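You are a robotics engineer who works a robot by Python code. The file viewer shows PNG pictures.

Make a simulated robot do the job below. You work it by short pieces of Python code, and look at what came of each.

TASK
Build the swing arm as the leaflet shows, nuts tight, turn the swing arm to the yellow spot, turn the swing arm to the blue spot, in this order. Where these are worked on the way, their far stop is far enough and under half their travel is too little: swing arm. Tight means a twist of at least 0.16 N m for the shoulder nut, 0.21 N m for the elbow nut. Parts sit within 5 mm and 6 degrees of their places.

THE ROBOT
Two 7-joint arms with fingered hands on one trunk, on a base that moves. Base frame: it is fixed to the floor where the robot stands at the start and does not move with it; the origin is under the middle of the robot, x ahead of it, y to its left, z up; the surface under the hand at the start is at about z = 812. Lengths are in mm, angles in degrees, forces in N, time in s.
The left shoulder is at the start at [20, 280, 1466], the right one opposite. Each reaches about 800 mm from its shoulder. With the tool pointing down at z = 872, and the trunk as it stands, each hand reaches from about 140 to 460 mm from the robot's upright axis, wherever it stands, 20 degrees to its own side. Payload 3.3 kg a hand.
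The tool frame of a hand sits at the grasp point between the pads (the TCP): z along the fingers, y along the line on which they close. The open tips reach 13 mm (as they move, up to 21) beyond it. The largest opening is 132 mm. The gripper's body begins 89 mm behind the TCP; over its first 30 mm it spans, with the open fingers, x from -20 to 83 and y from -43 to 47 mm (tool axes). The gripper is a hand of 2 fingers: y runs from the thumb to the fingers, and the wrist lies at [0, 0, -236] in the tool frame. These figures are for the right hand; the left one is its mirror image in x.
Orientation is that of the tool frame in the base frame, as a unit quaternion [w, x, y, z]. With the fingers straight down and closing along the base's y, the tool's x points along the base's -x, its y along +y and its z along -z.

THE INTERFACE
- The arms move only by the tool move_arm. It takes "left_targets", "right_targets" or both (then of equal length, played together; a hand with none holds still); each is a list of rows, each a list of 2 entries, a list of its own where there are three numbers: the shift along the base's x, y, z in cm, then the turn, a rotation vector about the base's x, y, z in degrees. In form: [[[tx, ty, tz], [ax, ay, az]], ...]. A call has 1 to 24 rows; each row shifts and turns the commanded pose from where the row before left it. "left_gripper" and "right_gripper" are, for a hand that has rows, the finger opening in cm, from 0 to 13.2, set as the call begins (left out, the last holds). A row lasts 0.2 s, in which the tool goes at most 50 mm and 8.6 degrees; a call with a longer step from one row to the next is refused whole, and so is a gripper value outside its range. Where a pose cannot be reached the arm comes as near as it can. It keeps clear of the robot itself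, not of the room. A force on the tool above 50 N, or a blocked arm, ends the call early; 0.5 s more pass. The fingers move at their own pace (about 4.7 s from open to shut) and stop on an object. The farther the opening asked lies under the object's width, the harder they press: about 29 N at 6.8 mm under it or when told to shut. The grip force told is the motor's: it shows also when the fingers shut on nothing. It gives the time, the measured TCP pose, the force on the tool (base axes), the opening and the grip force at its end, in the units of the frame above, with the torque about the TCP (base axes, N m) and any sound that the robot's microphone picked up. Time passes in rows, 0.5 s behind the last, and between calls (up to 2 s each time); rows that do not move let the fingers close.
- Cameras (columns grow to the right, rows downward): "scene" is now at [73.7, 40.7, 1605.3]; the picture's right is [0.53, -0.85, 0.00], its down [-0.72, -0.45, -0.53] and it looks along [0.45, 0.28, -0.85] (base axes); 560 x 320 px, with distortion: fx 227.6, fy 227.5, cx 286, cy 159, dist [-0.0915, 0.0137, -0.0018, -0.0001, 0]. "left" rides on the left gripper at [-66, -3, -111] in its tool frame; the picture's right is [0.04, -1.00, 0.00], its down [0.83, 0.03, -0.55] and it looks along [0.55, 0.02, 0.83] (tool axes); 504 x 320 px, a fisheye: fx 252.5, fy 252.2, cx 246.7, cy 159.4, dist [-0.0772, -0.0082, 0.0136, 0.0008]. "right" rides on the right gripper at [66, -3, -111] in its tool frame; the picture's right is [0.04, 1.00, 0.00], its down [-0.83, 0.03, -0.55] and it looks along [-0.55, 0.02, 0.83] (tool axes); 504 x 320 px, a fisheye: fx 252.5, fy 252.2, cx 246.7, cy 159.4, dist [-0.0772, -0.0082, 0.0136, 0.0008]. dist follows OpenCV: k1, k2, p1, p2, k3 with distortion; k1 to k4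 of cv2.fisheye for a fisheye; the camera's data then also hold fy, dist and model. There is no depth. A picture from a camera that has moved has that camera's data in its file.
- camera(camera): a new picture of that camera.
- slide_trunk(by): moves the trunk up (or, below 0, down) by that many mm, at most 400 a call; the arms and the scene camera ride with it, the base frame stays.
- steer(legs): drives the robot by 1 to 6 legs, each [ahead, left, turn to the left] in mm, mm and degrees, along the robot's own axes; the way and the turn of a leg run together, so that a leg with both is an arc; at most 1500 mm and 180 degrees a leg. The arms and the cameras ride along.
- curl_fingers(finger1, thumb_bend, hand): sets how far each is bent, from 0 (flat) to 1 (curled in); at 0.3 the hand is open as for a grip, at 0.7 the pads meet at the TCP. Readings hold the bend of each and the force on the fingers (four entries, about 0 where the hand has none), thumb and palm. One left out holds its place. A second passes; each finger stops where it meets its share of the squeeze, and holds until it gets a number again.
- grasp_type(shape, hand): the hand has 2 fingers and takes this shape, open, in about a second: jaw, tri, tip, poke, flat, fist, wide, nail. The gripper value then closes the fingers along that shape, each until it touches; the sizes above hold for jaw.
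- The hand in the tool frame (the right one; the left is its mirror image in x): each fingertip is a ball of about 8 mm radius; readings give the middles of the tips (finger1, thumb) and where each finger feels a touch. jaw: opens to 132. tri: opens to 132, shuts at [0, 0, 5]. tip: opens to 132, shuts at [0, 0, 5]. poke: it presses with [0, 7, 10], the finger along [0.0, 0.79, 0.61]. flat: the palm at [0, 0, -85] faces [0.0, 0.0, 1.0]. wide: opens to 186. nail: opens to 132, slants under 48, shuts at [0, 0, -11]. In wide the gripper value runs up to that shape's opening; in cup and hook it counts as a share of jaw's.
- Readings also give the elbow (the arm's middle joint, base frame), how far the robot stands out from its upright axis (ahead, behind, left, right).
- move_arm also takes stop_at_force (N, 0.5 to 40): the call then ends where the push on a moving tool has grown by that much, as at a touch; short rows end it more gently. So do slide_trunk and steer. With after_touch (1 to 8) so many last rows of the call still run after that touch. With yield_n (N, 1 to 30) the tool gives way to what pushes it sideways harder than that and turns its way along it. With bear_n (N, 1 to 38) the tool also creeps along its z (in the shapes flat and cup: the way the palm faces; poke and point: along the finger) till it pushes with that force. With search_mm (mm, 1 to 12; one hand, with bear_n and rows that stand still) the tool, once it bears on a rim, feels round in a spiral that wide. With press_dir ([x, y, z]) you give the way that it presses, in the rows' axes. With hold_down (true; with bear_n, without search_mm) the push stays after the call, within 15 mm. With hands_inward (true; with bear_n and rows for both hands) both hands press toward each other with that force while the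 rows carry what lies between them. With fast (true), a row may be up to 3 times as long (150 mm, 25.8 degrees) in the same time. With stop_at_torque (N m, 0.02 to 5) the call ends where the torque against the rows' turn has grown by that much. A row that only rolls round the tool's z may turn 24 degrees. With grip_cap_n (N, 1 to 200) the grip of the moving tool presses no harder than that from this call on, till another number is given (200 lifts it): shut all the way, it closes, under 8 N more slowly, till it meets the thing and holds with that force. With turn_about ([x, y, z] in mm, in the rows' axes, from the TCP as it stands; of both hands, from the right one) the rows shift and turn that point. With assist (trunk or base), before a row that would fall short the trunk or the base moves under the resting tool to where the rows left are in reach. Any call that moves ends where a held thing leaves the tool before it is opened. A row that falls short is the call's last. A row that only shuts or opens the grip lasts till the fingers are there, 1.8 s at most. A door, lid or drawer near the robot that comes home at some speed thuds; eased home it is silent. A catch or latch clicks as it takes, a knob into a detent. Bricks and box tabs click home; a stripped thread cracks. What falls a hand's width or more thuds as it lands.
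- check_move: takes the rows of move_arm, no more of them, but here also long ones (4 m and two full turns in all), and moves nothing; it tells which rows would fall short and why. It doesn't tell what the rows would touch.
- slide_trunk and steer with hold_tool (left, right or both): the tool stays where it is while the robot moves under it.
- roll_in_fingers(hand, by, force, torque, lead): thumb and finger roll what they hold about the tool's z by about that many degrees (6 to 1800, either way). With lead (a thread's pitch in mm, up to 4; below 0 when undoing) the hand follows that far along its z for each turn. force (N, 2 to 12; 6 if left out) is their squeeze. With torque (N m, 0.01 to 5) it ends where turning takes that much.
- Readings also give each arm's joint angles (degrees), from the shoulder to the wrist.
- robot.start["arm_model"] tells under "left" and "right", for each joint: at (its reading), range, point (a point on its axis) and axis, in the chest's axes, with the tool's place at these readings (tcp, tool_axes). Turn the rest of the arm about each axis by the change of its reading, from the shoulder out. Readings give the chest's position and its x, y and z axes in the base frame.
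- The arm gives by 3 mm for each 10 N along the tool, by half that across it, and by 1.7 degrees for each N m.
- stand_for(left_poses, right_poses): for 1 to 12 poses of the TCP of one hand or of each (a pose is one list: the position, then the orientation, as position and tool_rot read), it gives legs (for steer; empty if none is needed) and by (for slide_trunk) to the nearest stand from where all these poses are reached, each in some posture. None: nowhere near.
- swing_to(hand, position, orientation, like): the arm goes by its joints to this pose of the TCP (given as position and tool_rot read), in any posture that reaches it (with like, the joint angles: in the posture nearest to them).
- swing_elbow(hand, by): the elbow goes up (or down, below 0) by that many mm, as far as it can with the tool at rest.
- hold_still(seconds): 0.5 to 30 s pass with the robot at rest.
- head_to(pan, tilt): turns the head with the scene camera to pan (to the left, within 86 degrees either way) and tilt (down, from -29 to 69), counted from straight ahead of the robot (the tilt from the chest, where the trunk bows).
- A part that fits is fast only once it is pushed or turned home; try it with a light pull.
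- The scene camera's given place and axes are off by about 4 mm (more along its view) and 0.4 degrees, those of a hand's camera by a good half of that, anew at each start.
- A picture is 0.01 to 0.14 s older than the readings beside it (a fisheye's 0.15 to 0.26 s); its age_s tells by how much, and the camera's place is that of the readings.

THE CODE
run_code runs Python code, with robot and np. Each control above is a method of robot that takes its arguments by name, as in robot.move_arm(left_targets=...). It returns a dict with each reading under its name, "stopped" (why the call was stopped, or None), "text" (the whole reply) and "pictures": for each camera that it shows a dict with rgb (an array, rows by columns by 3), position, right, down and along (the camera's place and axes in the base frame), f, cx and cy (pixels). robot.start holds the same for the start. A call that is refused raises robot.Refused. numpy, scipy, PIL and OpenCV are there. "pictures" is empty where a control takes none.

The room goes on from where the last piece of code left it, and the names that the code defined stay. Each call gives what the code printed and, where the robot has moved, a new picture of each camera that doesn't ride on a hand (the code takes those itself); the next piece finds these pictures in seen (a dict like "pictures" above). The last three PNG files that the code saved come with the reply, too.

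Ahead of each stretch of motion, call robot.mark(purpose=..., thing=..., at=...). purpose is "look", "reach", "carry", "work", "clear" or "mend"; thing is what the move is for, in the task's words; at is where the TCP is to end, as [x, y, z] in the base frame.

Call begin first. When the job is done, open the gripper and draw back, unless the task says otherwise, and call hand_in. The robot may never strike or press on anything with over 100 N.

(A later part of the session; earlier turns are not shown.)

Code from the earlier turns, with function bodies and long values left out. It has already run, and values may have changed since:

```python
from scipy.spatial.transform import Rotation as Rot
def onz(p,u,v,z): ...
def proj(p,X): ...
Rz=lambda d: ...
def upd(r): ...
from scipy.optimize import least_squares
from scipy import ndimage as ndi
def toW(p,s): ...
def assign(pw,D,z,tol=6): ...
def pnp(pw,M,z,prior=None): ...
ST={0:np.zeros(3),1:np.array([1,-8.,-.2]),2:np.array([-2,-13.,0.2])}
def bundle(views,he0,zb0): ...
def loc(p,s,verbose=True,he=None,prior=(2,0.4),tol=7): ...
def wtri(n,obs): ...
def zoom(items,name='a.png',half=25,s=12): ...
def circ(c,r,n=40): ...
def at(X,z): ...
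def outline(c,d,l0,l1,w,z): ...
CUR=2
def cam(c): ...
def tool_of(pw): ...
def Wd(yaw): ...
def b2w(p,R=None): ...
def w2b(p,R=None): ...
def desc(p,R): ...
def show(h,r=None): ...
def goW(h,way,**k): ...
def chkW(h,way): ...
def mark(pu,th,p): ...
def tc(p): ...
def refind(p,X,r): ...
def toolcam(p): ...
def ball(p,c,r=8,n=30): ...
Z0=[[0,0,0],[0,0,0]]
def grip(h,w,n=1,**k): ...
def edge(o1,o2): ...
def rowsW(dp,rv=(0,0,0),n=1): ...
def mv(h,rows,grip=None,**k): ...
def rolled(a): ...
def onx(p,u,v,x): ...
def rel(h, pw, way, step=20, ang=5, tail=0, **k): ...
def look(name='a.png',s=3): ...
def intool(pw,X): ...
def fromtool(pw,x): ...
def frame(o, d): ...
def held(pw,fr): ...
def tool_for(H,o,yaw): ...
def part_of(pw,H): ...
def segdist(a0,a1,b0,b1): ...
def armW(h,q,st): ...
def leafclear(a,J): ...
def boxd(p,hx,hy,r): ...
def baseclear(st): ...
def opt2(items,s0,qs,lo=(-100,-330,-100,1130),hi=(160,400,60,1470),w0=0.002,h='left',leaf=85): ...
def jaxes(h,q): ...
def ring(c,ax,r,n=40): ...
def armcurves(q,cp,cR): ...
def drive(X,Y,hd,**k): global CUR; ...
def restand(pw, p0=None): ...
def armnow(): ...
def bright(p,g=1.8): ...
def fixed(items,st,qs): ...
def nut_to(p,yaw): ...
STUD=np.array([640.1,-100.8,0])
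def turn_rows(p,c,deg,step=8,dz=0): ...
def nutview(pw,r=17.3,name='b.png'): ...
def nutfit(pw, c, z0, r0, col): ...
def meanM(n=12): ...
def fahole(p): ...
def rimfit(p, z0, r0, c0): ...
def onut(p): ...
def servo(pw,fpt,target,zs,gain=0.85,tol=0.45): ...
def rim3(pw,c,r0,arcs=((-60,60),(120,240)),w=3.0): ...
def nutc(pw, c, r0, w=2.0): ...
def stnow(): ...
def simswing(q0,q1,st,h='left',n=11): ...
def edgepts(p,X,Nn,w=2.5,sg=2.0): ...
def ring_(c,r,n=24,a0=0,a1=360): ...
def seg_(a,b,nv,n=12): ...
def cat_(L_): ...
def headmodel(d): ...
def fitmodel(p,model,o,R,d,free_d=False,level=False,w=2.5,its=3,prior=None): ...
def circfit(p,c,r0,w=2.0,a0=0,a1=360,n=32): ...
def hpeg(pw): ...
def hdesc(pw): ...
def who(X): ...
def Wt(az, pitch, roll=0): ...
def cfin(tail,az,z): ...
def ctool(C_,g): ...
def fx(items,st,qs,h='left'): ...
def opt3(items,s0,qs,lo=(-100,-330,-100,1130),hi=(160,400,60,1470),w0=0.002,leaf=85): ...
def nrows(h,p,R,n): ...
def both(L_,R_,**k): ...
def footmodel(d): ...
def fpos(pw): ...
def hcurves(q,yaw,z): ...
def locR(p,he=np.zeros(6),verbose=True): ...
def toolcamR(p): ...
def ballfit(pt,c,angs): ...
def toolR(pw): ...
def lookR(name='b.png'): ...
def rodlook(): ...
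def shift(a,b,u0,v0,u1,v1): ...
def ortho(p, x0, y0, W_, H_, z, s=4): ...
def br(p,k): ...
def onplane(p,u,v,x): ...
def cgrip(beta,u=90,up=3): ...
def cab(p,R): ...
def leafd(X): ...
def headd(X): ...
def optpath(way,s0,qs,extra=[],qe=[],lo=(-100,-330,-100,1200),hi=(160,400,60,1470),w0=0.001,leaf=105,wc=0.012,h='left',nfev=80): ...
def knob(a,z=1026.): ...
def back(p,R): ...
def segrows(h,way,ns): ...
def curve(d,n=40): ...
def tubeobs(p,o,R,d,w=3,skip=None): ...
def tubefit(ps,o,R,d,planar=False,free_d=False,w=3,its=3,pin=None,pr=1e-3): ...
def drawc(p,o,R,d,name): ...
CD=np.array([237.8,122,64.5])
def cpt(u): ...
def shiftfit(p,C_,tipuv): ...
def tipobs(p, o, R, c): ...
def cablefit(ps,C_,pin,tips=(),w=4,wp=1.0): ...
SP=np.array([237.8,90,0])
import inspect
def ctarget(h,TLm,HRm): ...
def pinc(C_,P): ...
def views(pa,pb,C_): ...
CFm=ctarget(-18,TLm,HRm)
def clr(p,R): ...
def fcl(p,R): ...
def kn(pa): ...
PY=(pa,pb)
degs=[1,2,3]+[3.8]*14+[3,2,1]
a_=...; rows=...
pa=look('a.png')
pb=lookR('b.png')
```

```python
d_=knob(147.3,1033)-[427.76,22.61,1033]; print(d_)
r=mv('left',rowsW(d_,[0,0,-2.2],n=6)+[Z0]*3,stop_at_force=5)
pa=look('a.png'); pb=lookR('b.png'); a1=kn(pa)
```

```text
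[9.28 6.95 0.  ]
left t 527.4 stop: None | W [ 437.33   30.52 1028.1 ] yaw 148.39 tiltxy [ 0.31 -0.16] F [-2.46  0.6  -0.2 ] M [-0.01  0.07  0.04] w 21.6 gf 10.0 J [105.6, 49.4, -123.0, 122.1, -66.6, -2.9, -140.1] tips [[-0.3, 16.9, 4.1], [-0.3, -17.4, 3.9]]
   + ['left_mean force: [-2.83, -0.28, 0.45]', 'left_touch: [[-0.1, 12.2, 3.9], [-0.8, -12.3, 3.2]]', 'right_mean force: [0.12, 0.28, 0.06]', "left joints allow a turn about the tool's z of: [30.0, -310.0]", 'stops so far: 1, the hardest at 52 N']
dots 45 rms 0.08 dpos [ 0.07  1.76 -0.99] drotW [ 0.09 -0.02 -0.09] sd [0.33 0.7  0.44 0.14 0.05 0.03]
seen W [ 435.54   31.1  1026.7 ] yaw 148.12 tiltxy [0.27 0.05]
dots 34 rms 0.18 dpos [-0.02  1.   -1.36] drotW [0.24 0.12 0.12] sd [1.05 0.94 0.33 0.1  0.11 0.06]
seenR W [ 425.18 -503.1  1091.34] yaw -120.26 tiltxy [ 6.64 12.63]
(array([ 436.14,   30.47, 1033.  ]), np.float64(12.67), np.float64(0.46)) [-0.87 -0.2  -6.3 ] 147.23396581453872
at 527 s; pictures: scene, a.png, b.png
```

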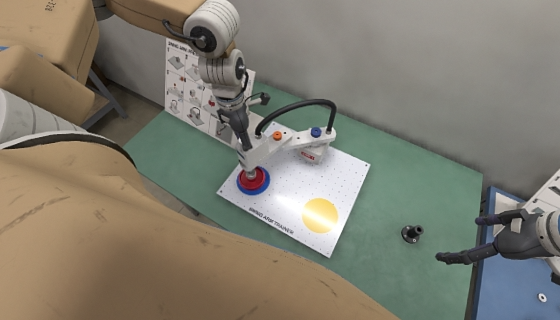

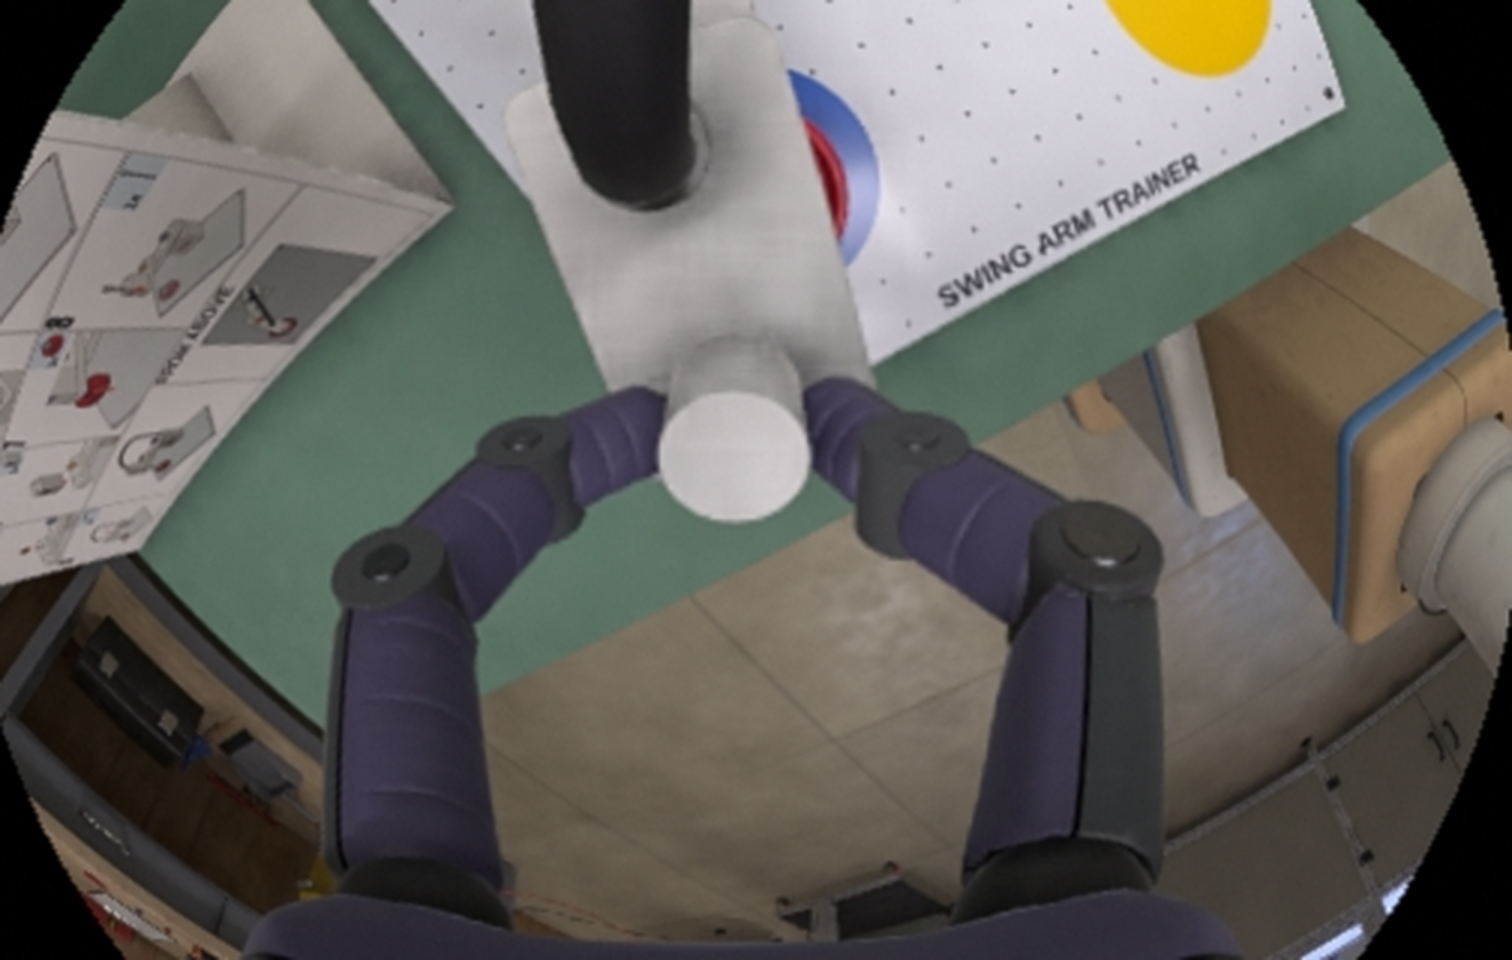

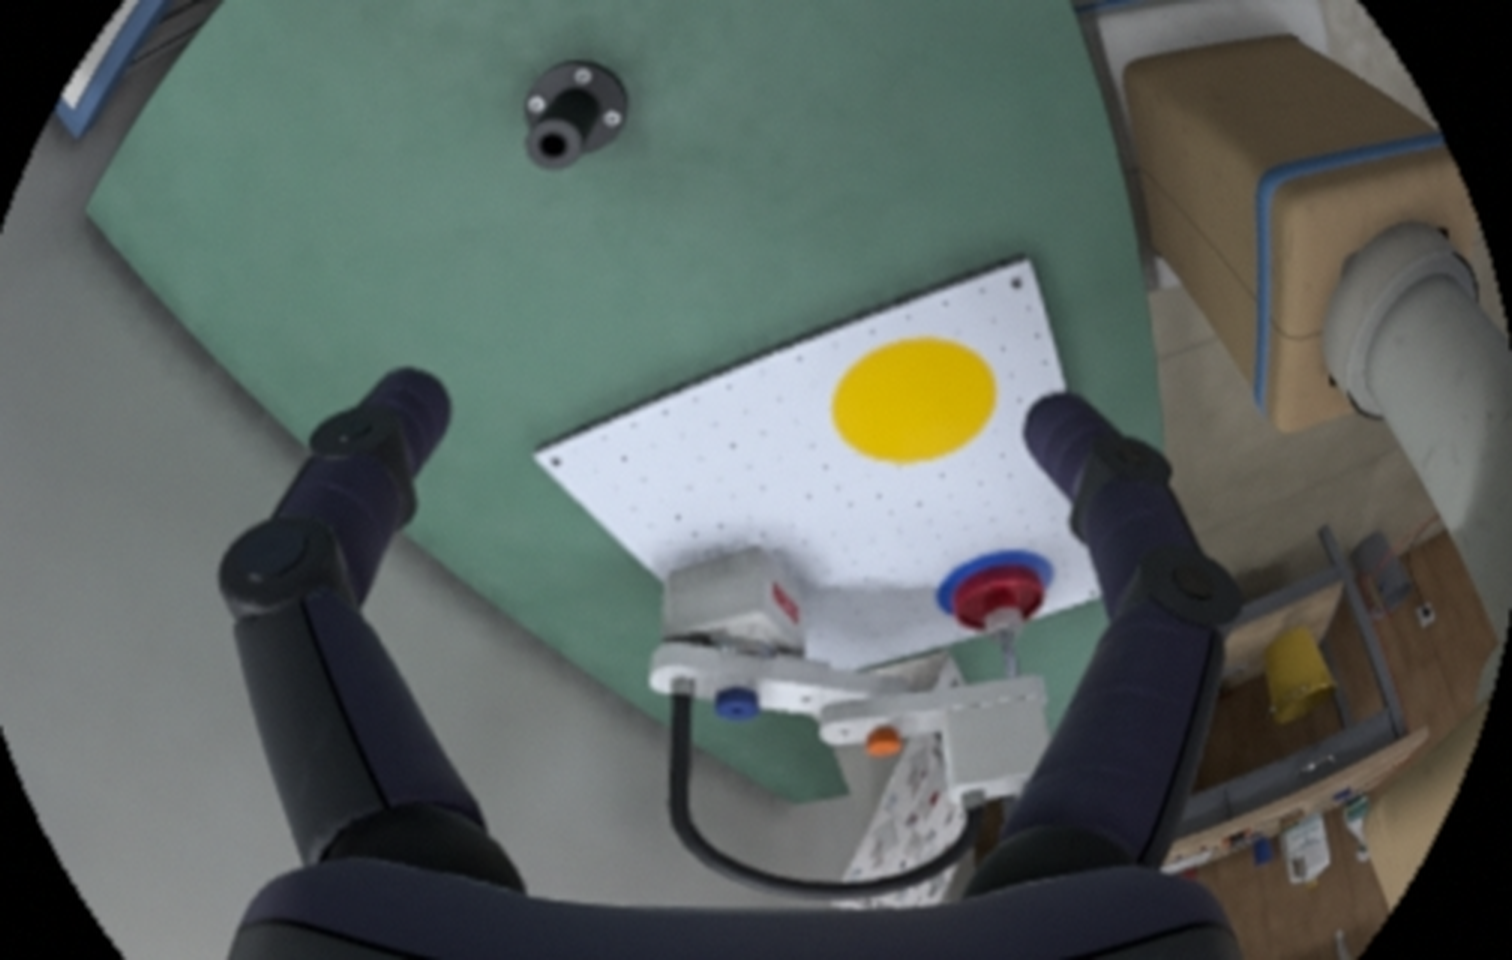

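```python
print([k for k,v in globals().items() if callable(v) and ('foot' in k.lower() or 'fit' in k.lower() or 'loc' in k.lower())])
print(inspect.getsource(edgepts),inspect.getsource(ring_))
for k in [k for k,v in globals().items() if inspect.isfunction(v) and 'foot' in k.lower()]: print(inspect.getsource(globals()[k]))
BL=np.array([435.2,27,812.]); YE=np.array([435.3,-228.6,812.])
sc_=cam('scene')
def fc(c): return [circ(c,57.5),circ(c,43.5),circ(c+[0,0,16],43.5)]
zoom([(pb,*proj(pb,BL+[0,0,15])[0],fc(BL)),(PY[1],*proj(PY[1],YE+[0,0,15])[0],fc(YE))],'a.png',half=32,s=12)
zoom([(sc_,253,178)],'b.png',half=24,s=16)
```

```text
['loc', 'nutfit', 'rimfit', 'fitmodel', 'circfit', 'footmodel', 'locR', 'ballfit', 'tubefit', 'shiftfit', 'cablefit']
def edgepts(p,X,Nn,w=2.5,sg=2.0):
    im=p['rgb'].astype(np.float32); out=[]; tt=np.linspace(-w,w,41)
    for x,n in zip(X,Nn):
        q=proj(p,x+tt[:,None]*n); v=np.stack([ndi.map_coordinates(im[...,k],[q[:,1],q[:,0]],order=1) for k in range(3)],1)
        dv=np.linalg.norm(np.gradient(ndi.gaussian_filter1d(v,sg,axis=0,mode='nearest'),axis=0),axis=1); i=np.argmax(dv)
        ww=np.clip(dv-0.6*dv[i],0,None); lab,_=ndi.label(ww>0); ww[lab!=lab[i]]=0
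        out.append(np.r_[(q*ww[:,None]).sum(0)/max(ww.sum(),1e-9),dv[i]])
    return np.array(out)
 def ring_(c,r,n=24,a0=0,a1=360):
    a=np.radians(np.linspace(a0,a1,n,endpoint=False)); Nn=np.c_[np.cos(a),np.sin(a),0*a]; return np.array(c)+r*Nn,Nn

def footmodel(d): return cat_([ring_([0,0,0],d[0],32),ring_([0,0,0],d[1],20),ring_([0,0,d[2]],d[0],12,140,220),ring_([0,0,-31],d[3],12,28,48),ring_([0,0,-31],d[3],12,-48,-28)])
at 527 s; pictures: a.png, b.png
```

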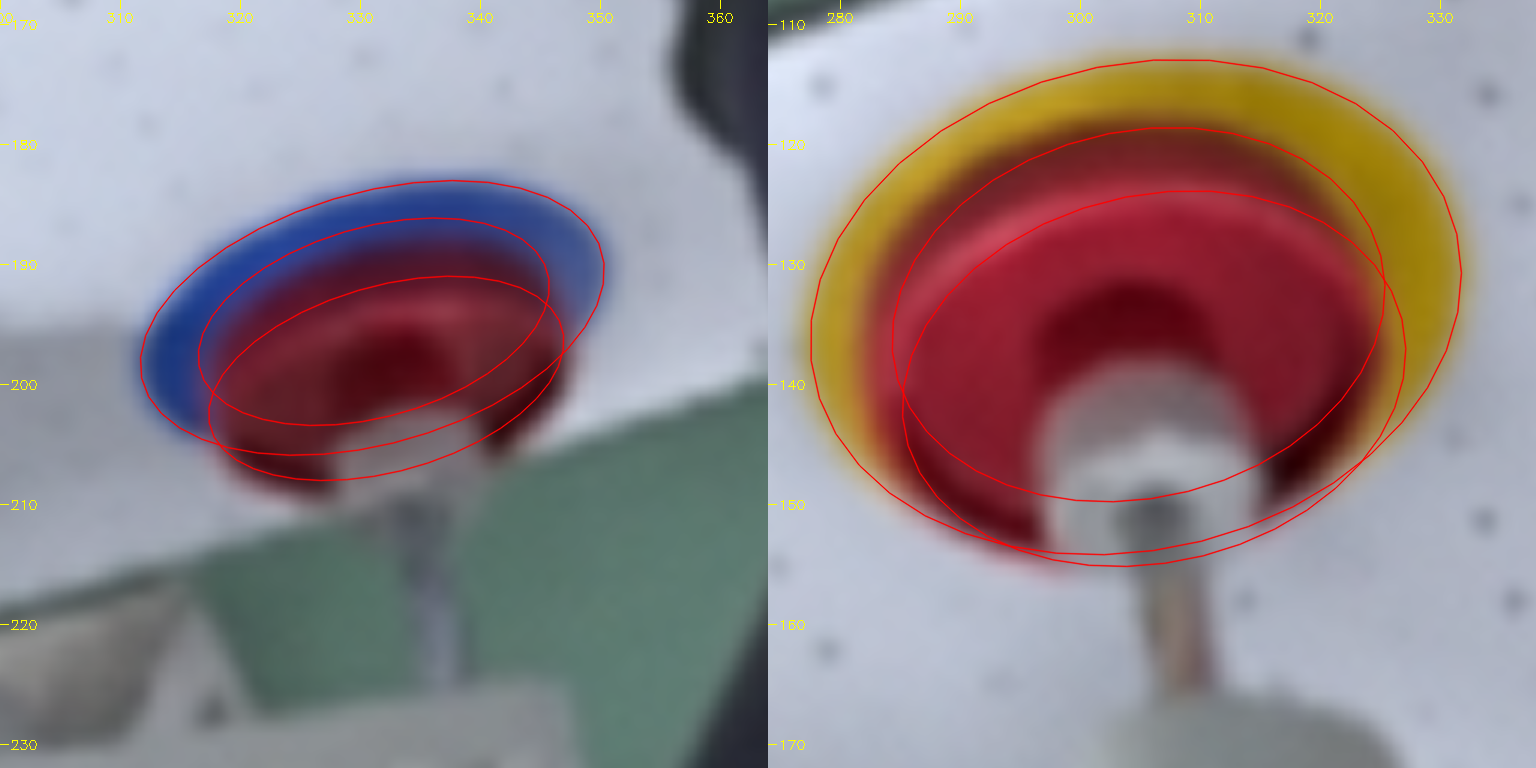

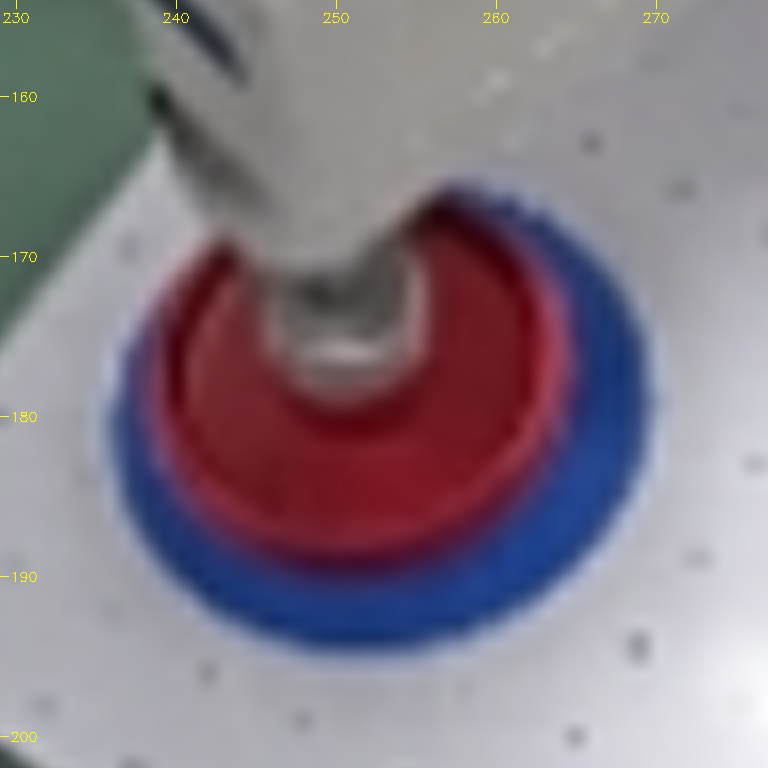

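```python
mark('clear','swing arm',[420,60,1170])
r=mv('left',[Z0]*4,grip=4.6)
if r['left_width']>38:
    r=mv('left',rowsW([-1,0,40],n=5)+[Z0]*2)
pa=look('a.png'); pb=lookR('b.png')
K_=circfit(pa,[435,28.5,1033],12.3,w=3); print(K_,np.degrees(np.arctan2(*(K_[0][:2]-STUD[:2])[::-1]))%360,np.linalg.norm(K_[0][:2]-STUD[:2]))
sc_=cam('scene')
zoom([(pb,*proj(pb,BL+[0,0,15])[0],fc(BL)),(sc_,253,178),(pa,*proj(pa,BL)[0],fc(BL))],'c.png',half=36,s=8)
```

```text
left t 529.2 stop: None | W [ 437.09   28.67 1027.2 ] yaw 148.39 tiltxy [ 0.46 -0.11] F [0.21 0.24 0.1 ] M [-0.03  0.01  0.03] w 46.3 gf 0.0 J [105.7, 49.4, -122.9, 122.2, -66.6, -2.9, -140.0] tips [[0.4, 31.0, 5.0], [0.7, -31.0, 4.6]]
   + ['left_mean force: [-0.67, -0.17, -0.31]', 'right_mean force: [0.08, 0.06, -0.17]', "left joints allow a turn about the tool's z of: [30.0, -310.0]", 'stops so far: 1, the hardest at 52 N']
left t 530.7 stop: None | W [ 436.31   29.65 1067.7 ] yaw 148.39 tiltxy [ 0.46 -0.11] F [-0.23 -0.55  0.3 ] M [0.03 0.02 0.03] w 46.3 gf 0.0 J [113.1, 50.3, -122.1, 125.4, -70.0, 3.2, -137.6] tips [[0.4, 31.0, 5.0], [0.7, -31.0, 4.6]]
   + ['left_mean force: [-0.06, -0.2, 0.09]', 'right_mean force: [-0.26, 0.26, -0.15]', "left joints allow a turn about the tool's z of: [30.0, -310.0]", 'stops so far: 1, the hardest at 52 N']
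dots 51 rms 0.12 dpos [ 0.06  0.81 -0.96] drotW [ 0.15  0.03 -0.08] sd [0.41 0.75 0.45 0.13 0.05 0.03]
seen W [ 435.34   31.2  1066.4 ] yaw 148.10 tiltxy [ 0.37 -0.  ]
dots 28 rms 0.16 dpos [-0.84  0.22 -1.68] drotW [0.38 0.04 0.06] sd [1.11 1.05 0.38 0.11 0.12 0.06]
seenR W [ 424.73 -504.06 1091.11] yaw -120.33 tiltxy [ 6.72 12.78]
(array([ 435.49,   30.35, 1033.  ]), np.float64(12.2), np.float64(0.26)) 147.3417432481728 243.0316974081645
at 531 s; pictures: scene, a.png, b.png, c.png
```

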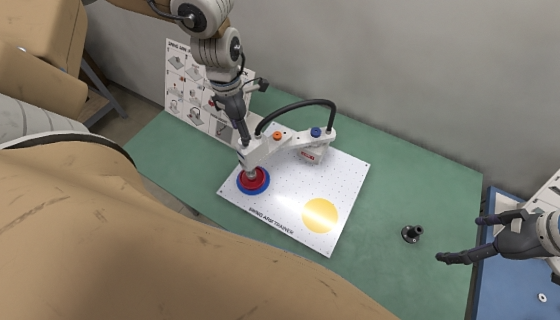

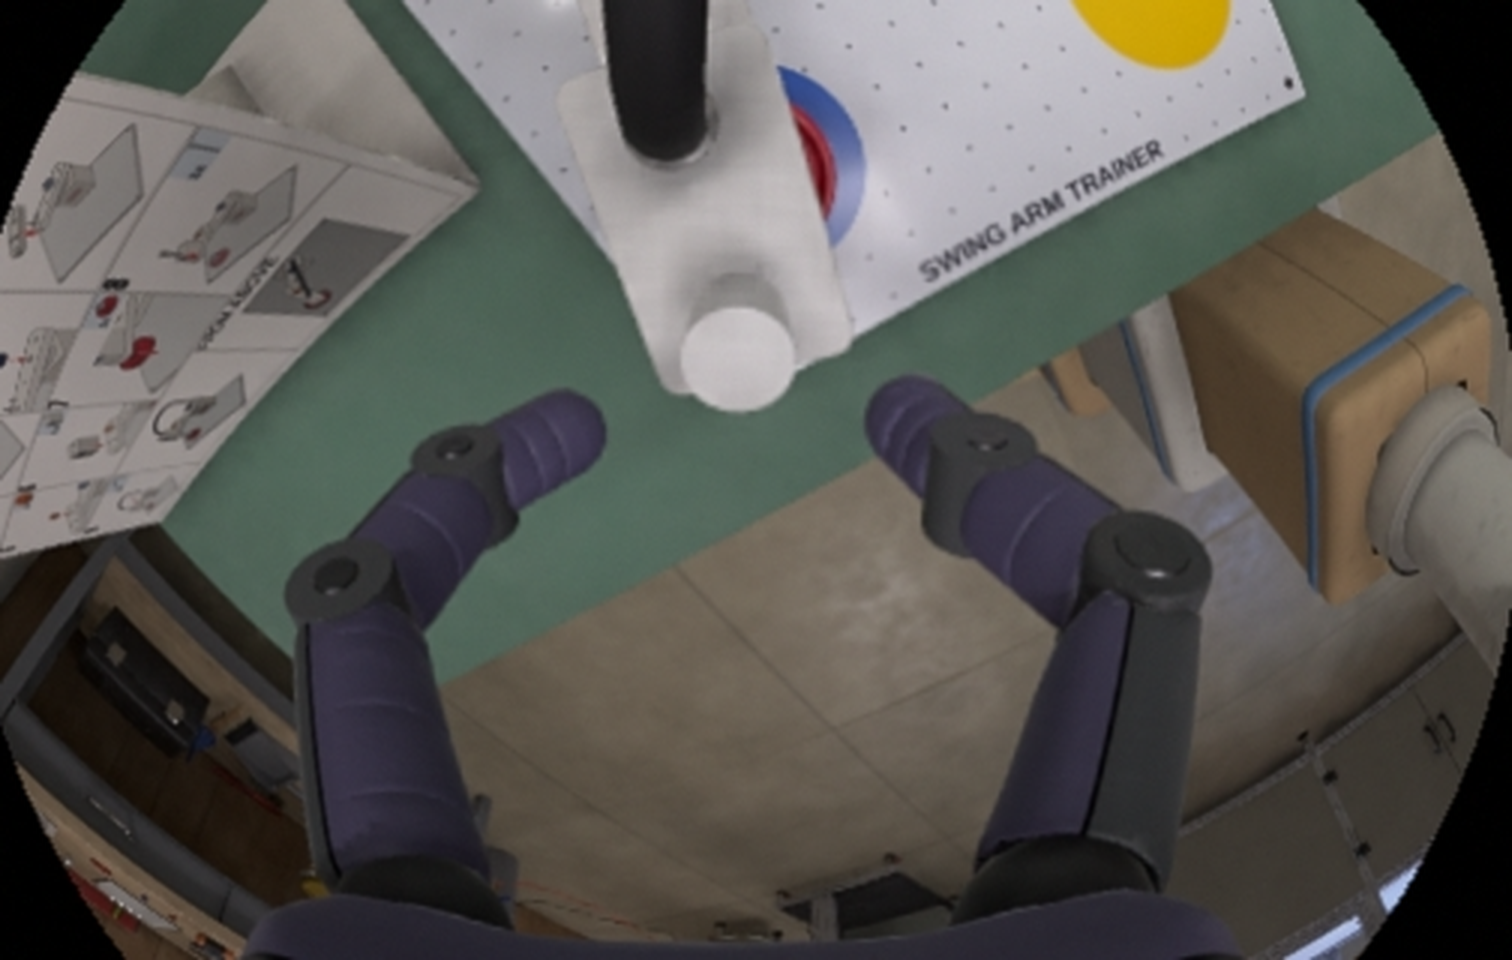

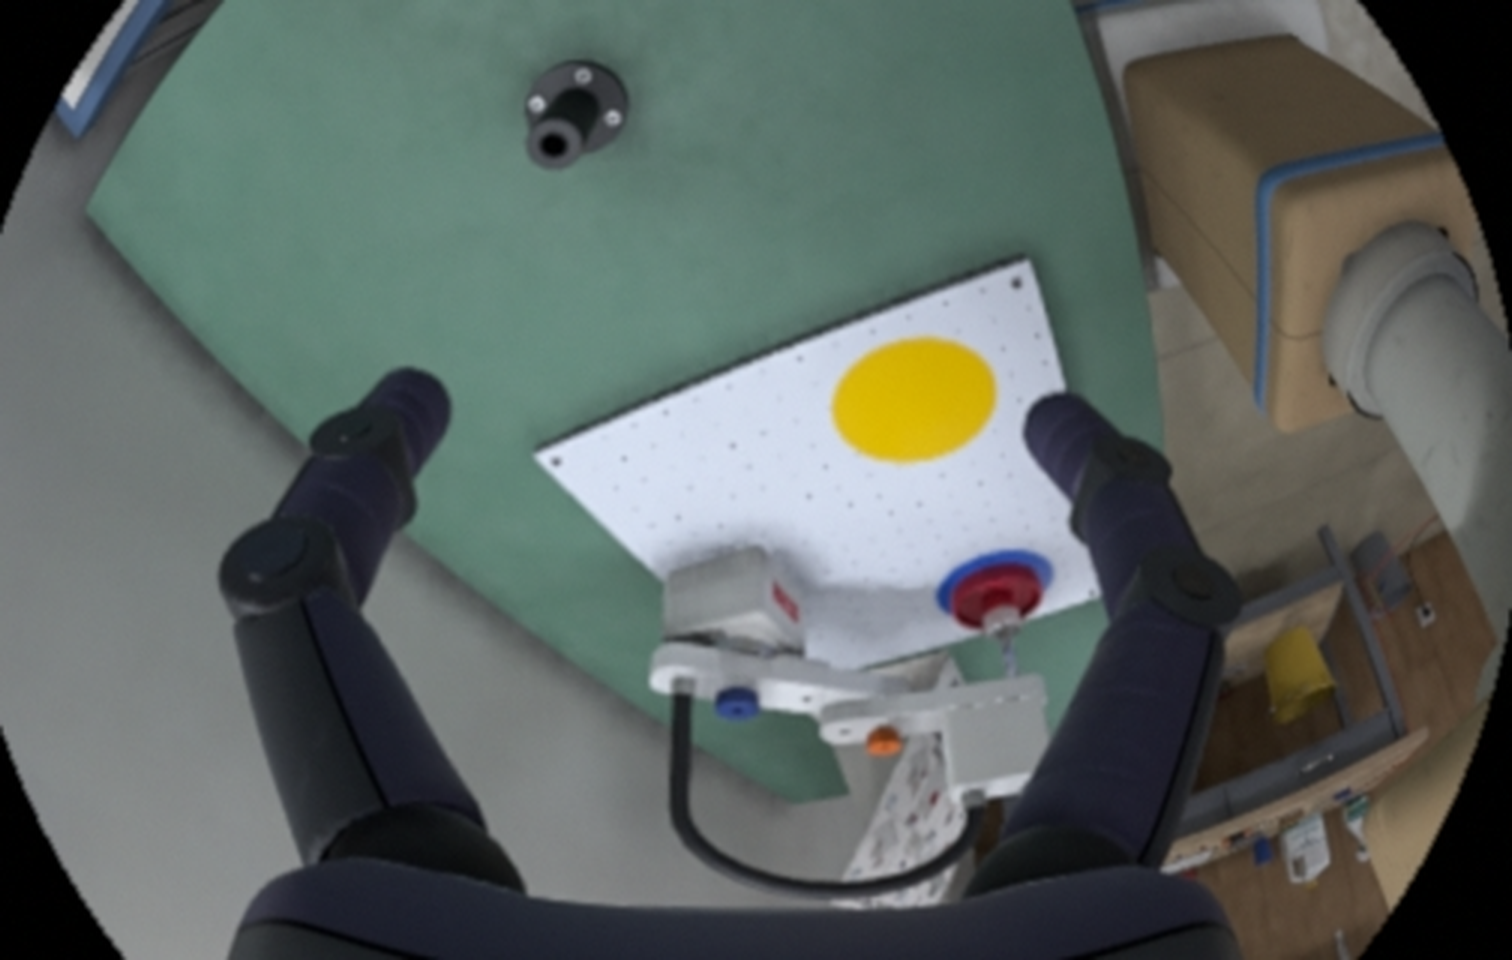

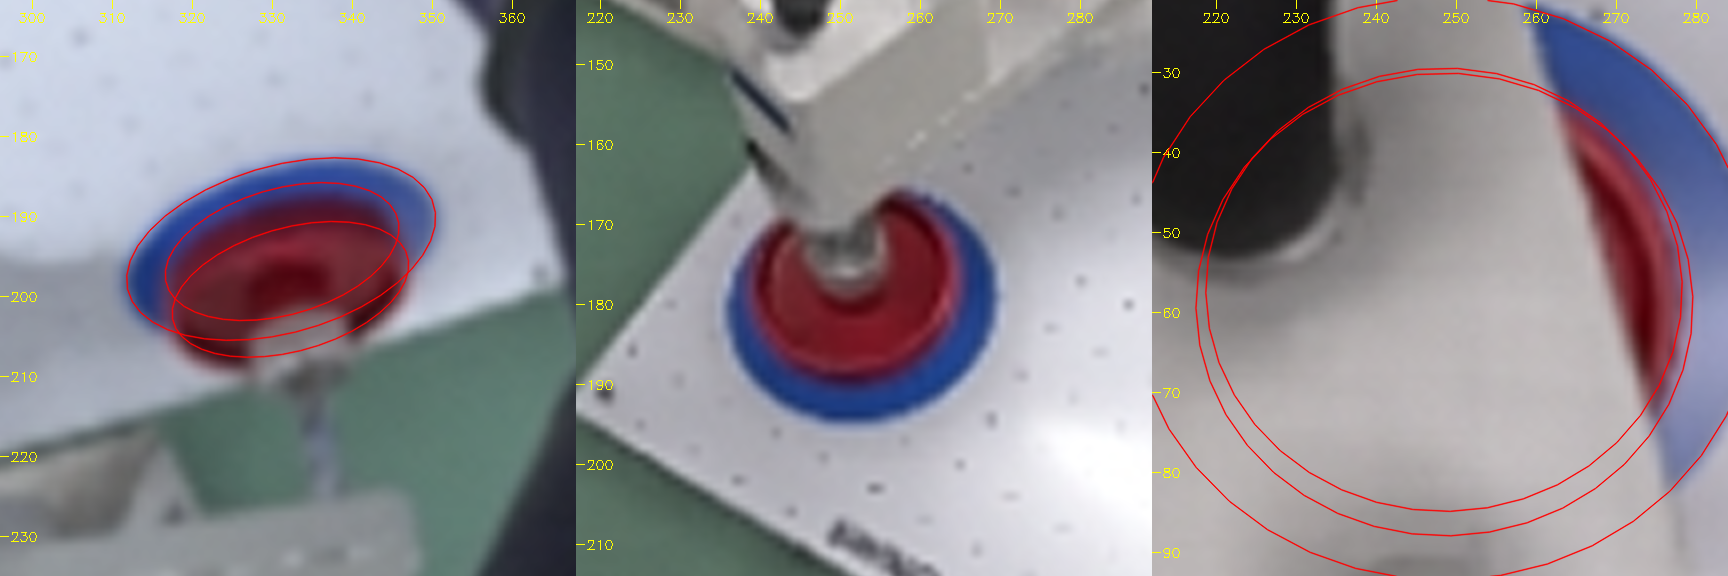

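```python
sw=toW(sc_,ST[CUR])
def regspots(p):
    q=dict(p)
    for w in (9,5):
        Xs=[];U=[]
        for c,a0_,a1_ in ((YE,0,360),(BL,170,340)):
            X_,N_=ring_(c,57.5,24,a0_,a1_); E_=edgepts(q,X_,N_,w); Xs.append((X_,N_)); U.append(E_[:,:2])
        def mk(t):
            R=Rot.from_rotvec(np.radians(t[:3])).as_matrix(); z=dict(q); 
            for k in ('right','down','along'): z[k]=R@np.array(q[k])
            z['position']=np.array(q['position'])+t[3:6]; return z
        def f(t):
            z=mk(t); es=[t[:3]/0.5,t[3:6]/4]
            for c,u in zip((YE,BL),U): es.append(np.array([np.linalg.norm(onz(z,*x,812)[:2]-c[:2])-57.5-t[6] for x in u])/0.4)
            return np.concatenate(es)
        s_=least_squares(f,np.zeros(7),loss='soft_l1'); q=mk(s_.x)
    print('reg',s_.x.round(2),np.std(s_.fun).round(2)); return q
sq=regspots(sw); rq=regspots(pb)
def redpts(p,c):
    im=p['rgb'].astype(np.float32); red=(im[...,0]-0.5*(im[...,1]+im[...,2]))
    c0=proj(p,c+[0,0,10])[0]; out=[]
    for a in range(0,360,6):
        e=proj(p,c+[0,0,10]+44*Rz(a)[:,0])[0]; tt=np.linspace(0.75,1.5,80); q=c0+tt[:,None]*(e-c0)
        v=ndi.map_coordinates(red,[q[:,1],q[:,0]],order=1); i=np.nonzero(v>30)[0]
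        if len(i)==0 or i[-1]>65: continue
        i=i[-1]; n=int(round(1.5/np.linalg.norm(q[1]-q[0]))); hi=v[max(0,i-n):i+1].max(); lo=v[i:i+2*n].min(); j=np.nonzero(v[:i+2*n]>(hi+lo)/2)[0][-1]
        out.append((q[j]+q[min(j+1,79)])/2)
    return np.array(out)
def sil(p,x):
    P_=np.vstack([ring_([x[0],x[1],z],x[4],60)[0] for z in (x[2],x[3])]); return proj(p,P_)
D_=np.array([Rz(a)[:2,0] for a in range(0,360,3)])
def sd(p,x,U): h=(sil(p,x)@D_.T).max(0); return (U@D_.T-h).max(1)
c_=BL+[0,4,0]; OB=[(p,redpts(p,c_)) for p in (sq,rq,pa)]
s_=least_squares(lambda x:np.concatenate([sd(p,x,U) for p,U in OB]),[435,31,813,829,43.5],loss='cauchy',f_scale=0.3); print(s_.x.round(1),[len(U) for _,U in OB],np.median(np.abs(s_.fun)))
xf=s_.x; cc=[circ([xf[0],xf[1],z],xf[4]) for z in xf[2:4]]+[circ(BL,57.5)]
zoom([(p,*proj(p,BL+[0,0,10])[0],cc) for p in (sq,rq,pa)],'c.png',half=40,s=7)
dA=147.34-149.15; Rr_=Rz(dA); S3_=np.array(at(STUD[:2],0)); Cn=(S3_+Rr_@(CFm[0]-S3_),Rr_@CFm[1])
drawc(sq,*Cn,CD,'a.png'); drawc(rq,*Cn,CD,'b.png')
Cx=cablefit([pa,rq,sq],Cn,Cn[0]+Cn[1]@cpt(90)[0],wp=0.02,w=5); print(Cn[0],Cn[0]+Cn[1]@SP)
```

```text
reg [ 0.01 -0.06  0.05 -0.05 -0.13 -1.23  0.69] 0.97
reg [-0.04  0.03 -0.01  0.07 -0.24  0.76 -0.3 ] 0.77
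[436.8  29.4 816.2 830.5  44.4] [50, 51, 13] 0.1343403616712351
d [-0.55 -0.93  1.49  0.09  0.13  0.46] [7, 47, 53] 0.14 | long [ 669.9 -133.6  901.8] short [484.1  14.3 992.5] v [ 0. -0.  1.]
[ 670.45 -133.53  900.6 ] [485.56  16.03 990.6 ]
at 531 s; pictures: c.png, a.png, b.png
```

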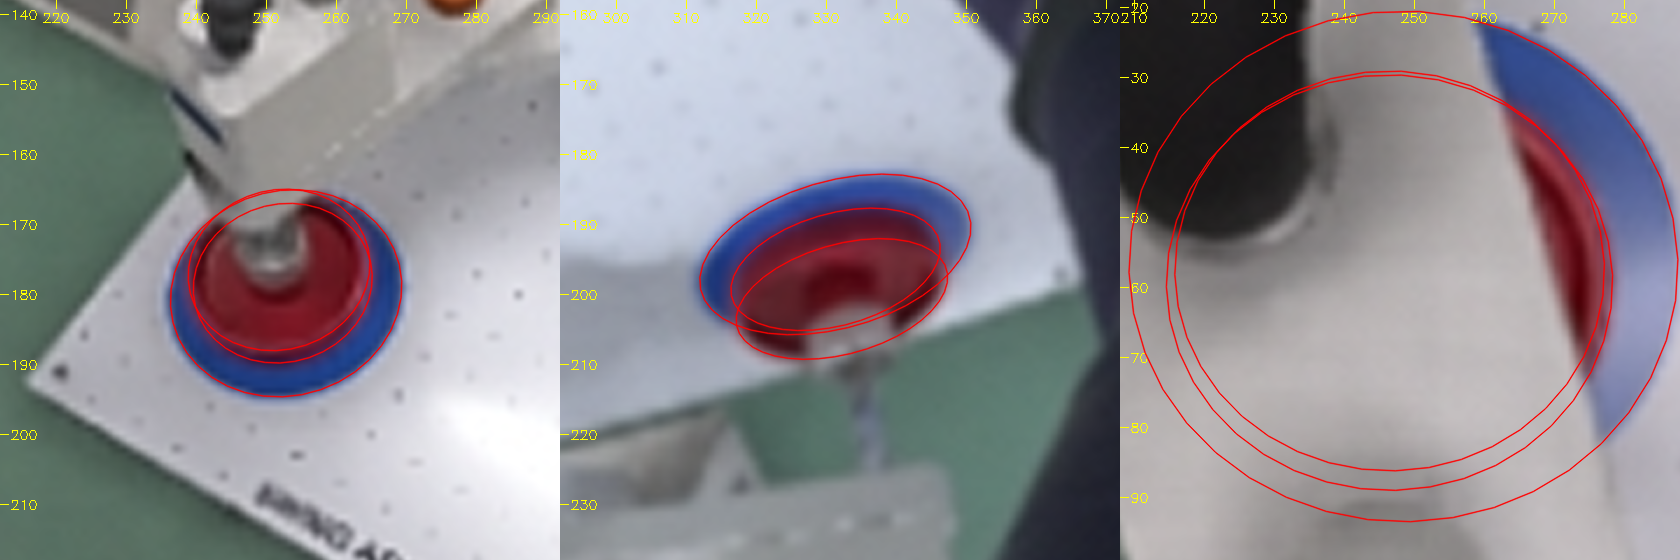

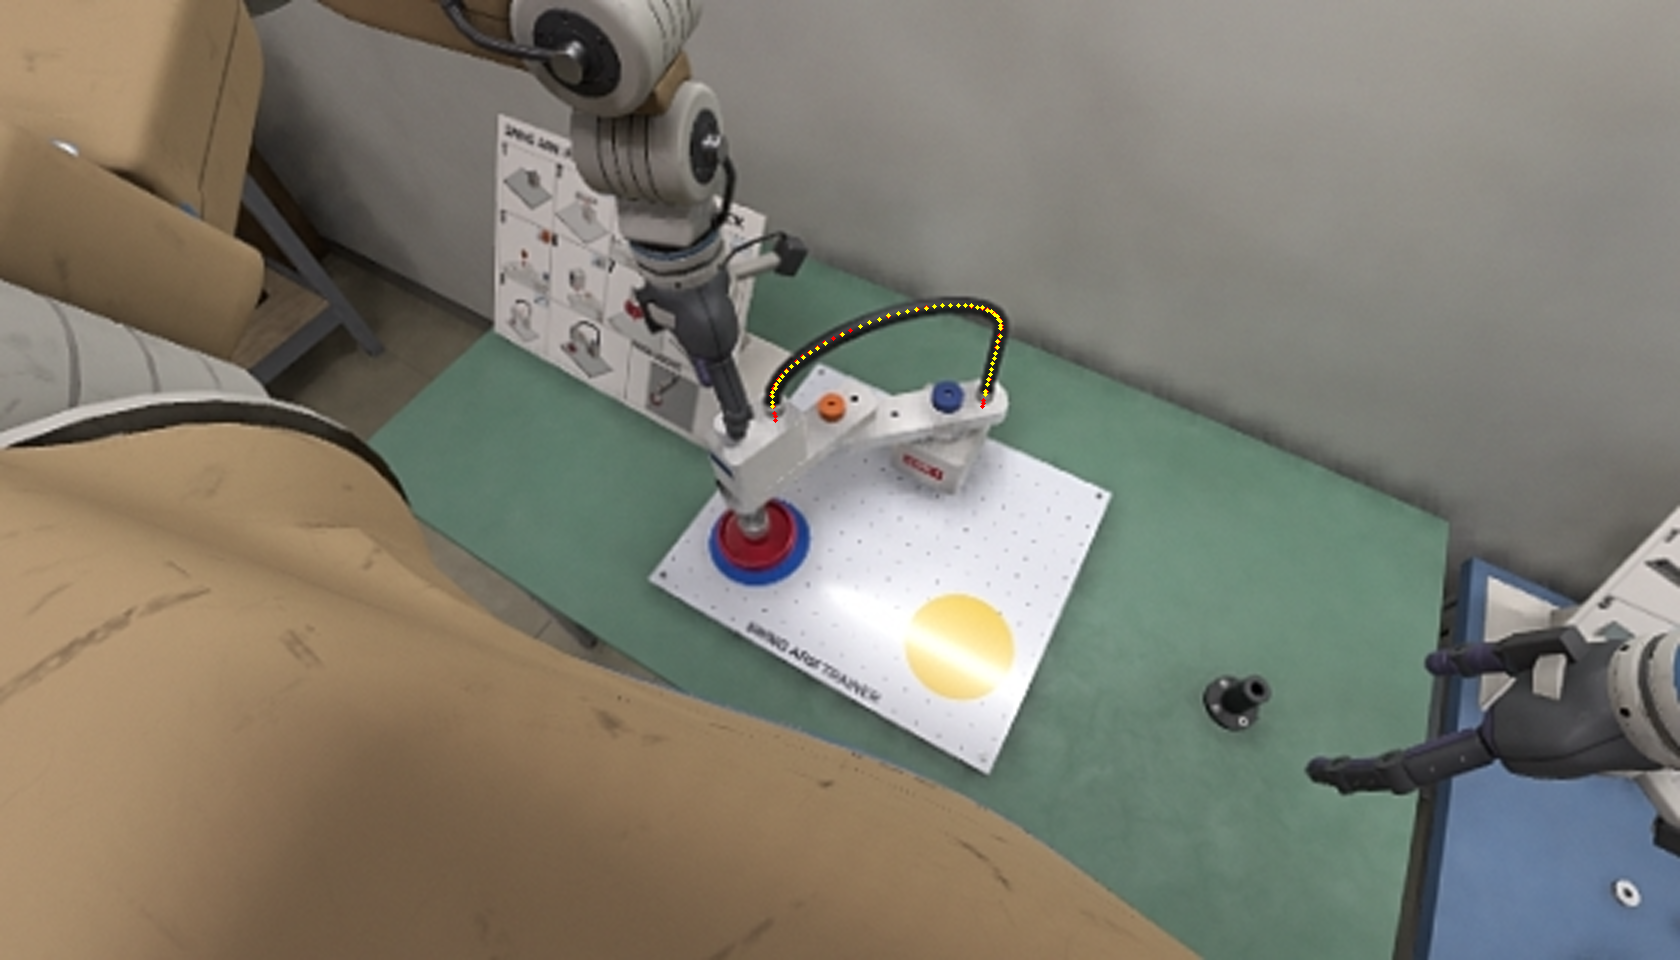

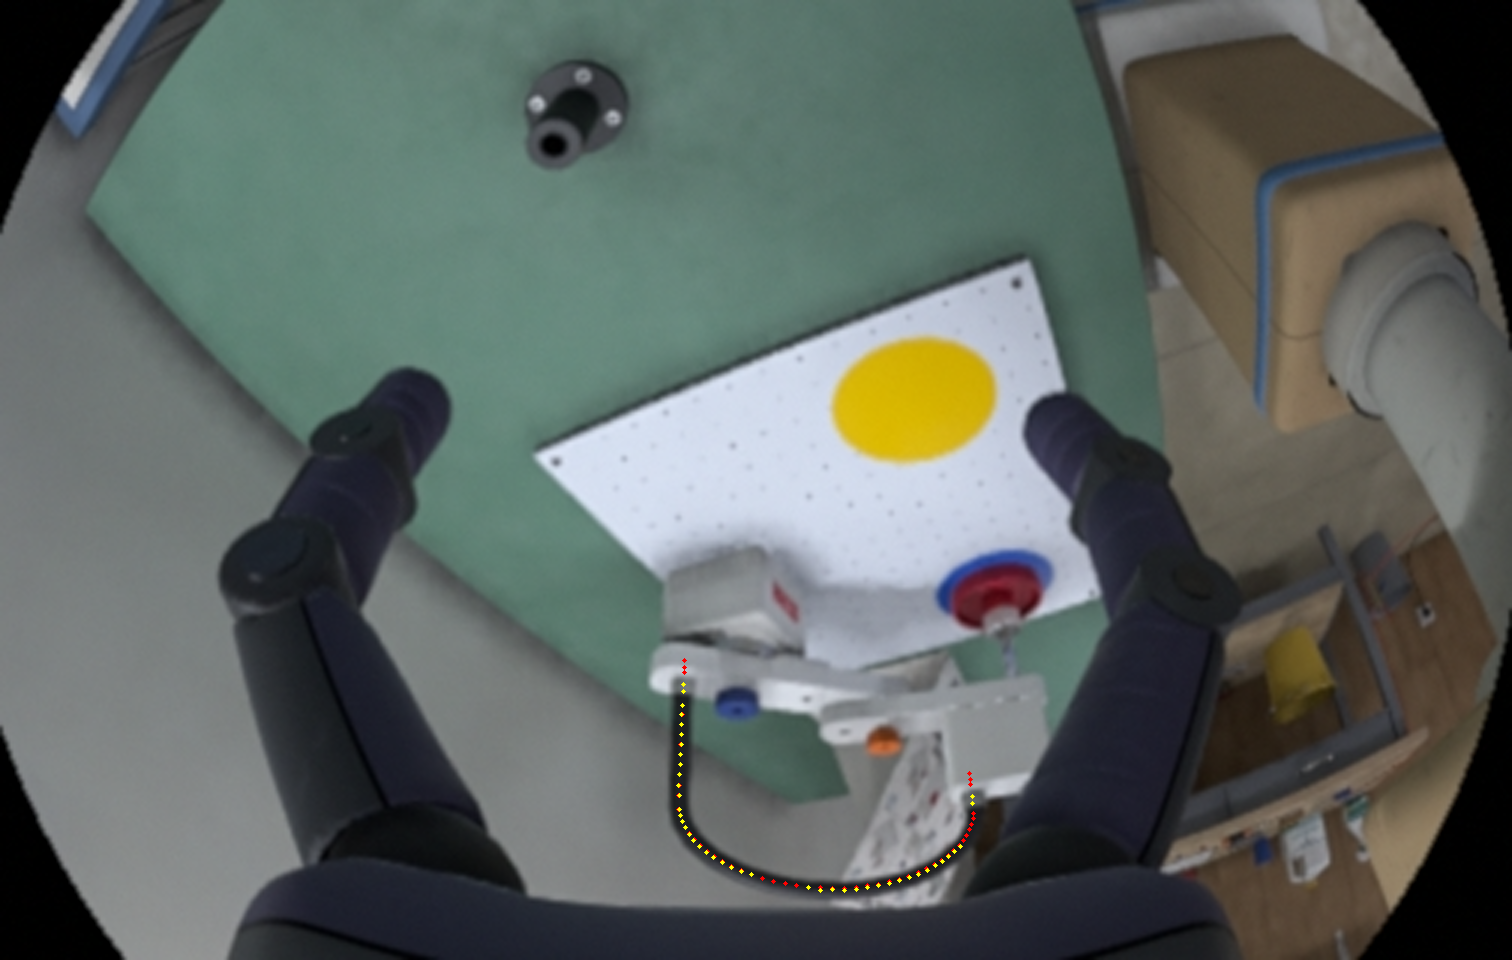

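```python
PA1=pa
pe=np.array([470,150,1135.]); mark('clear','swing arm',pe)
r=goW('left',[(np.array([440,65,1105.]),Wd(150)),(pe,Wd(165))],step=16,ang=4)
r_=robot.hold_still(seconds=0.5); upd(r_)
pa=look('a.png'); pb=lookR('b.png'); sc_=cam('scene'); sq=regspots(toW(sc_,ST[CUR]))
K2_=circfit(pa,K_[0],12.2,w=3); K3_=circfit(sq,K_[0],12.2,w=4); print(K_,K2_,K3_)
s_=least_squares(lambda x:np.concatenate([(proj(p,x)-proj(p,k[0]))[0] for p,k in ((PA1,K_),(pa,K2_),(sq,K3_))]),K_[0]); print(s_.x,s_.fun.round(2)); kx=s_.x
kc=[circ(kx,12.2),circ(at(kx[:2],1008.4),12.2)]
zoom([(pa,*proj(pa,kx-[0,0,12])[0],kc),(sq,*proj(sq,kx-[0,0,12])[0],kc)],'c.png',half=32,s=12)
for nm in ('RR17','RR18'):
    p=globals()[nm]; U=redpts(p,np.array([433,23.5,812.]))
    if len(U)>10:
        s_=least_squares(lambda x:sd(p,[x[0],23.5,x[1],x[2],x[3]],U),[433,813,829,43.5],loss='cauchy',f_scale=0.3); print(nm,s_.x.round(1),len(U),np.median(np.abs(s_.fun)))
```

```text
left t 533.7 stop: None | W [ 467.86  150.24 1134.1 ] yaw 164.67 tiltxy [-0.   -0.36] F [-0.09  0.04 -0.4 ] M [ 0.01 -0.02 -0.02] w 46.3 gf 0.0 J [129.6, 61.9, -129.2, 106.1, -81.7, 16.0, -153.8] tips [[0.4, 31.0, 5.0], [0.7, -31.0, 4.6]]
   + ["left joints allow a turn about the tool's z of: [20.0, -320.0]", 'stops so far: 1, the hardest at 52 N']
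dots 44 rms 0.11 dpos [-0.64 -0.35  0.24] drotW [ 0.26 -0.07 -0.08] sd [0.54 0.76 0.55 0.1  0.07 0.04]
seen W [ 468.64  149.3  1132.95] yaw 164.46 tiltxy [-0.24 -0.15]
dots 34 rms 0.19 dpos [-0.58  0.34 -2.07] drotW [0.35 0.08 0.08] sd [1.06 0.97 0.35 0.1  0.11 0.06]
seenR W [ 424.93 -503.37 1090.82] yaw -120.31 tiltxy [ 6.68 12.74]
reg [-0.06 -0.01 -0.01  0.19  0.91 -0.56  0.67] 1.44
(array([ 435.49,   30.35, 1033.  ]), np.float64(12.2), np.float64(0.26)) (array([ 434.54,   27.08, 1033.  ]), np.float64(12.24), np.float64(0.16)) (array([ 438.14,   31.55, 1033.  ]), np.float64(12.01), np.float64(0.35))
[ 436.88   29.25 1037.19] [ 0.19  0.22 -0.18 -0.33  0.18 -0.26]
RR17 [433.4 814.8 829.6  44.2] 50 0.08617610411799603
RR18 [433.6 814.8 828.5  44.4] 50 0.132914488610135
at 534 s; pictures: scene, a.png, b.png, c.png
```

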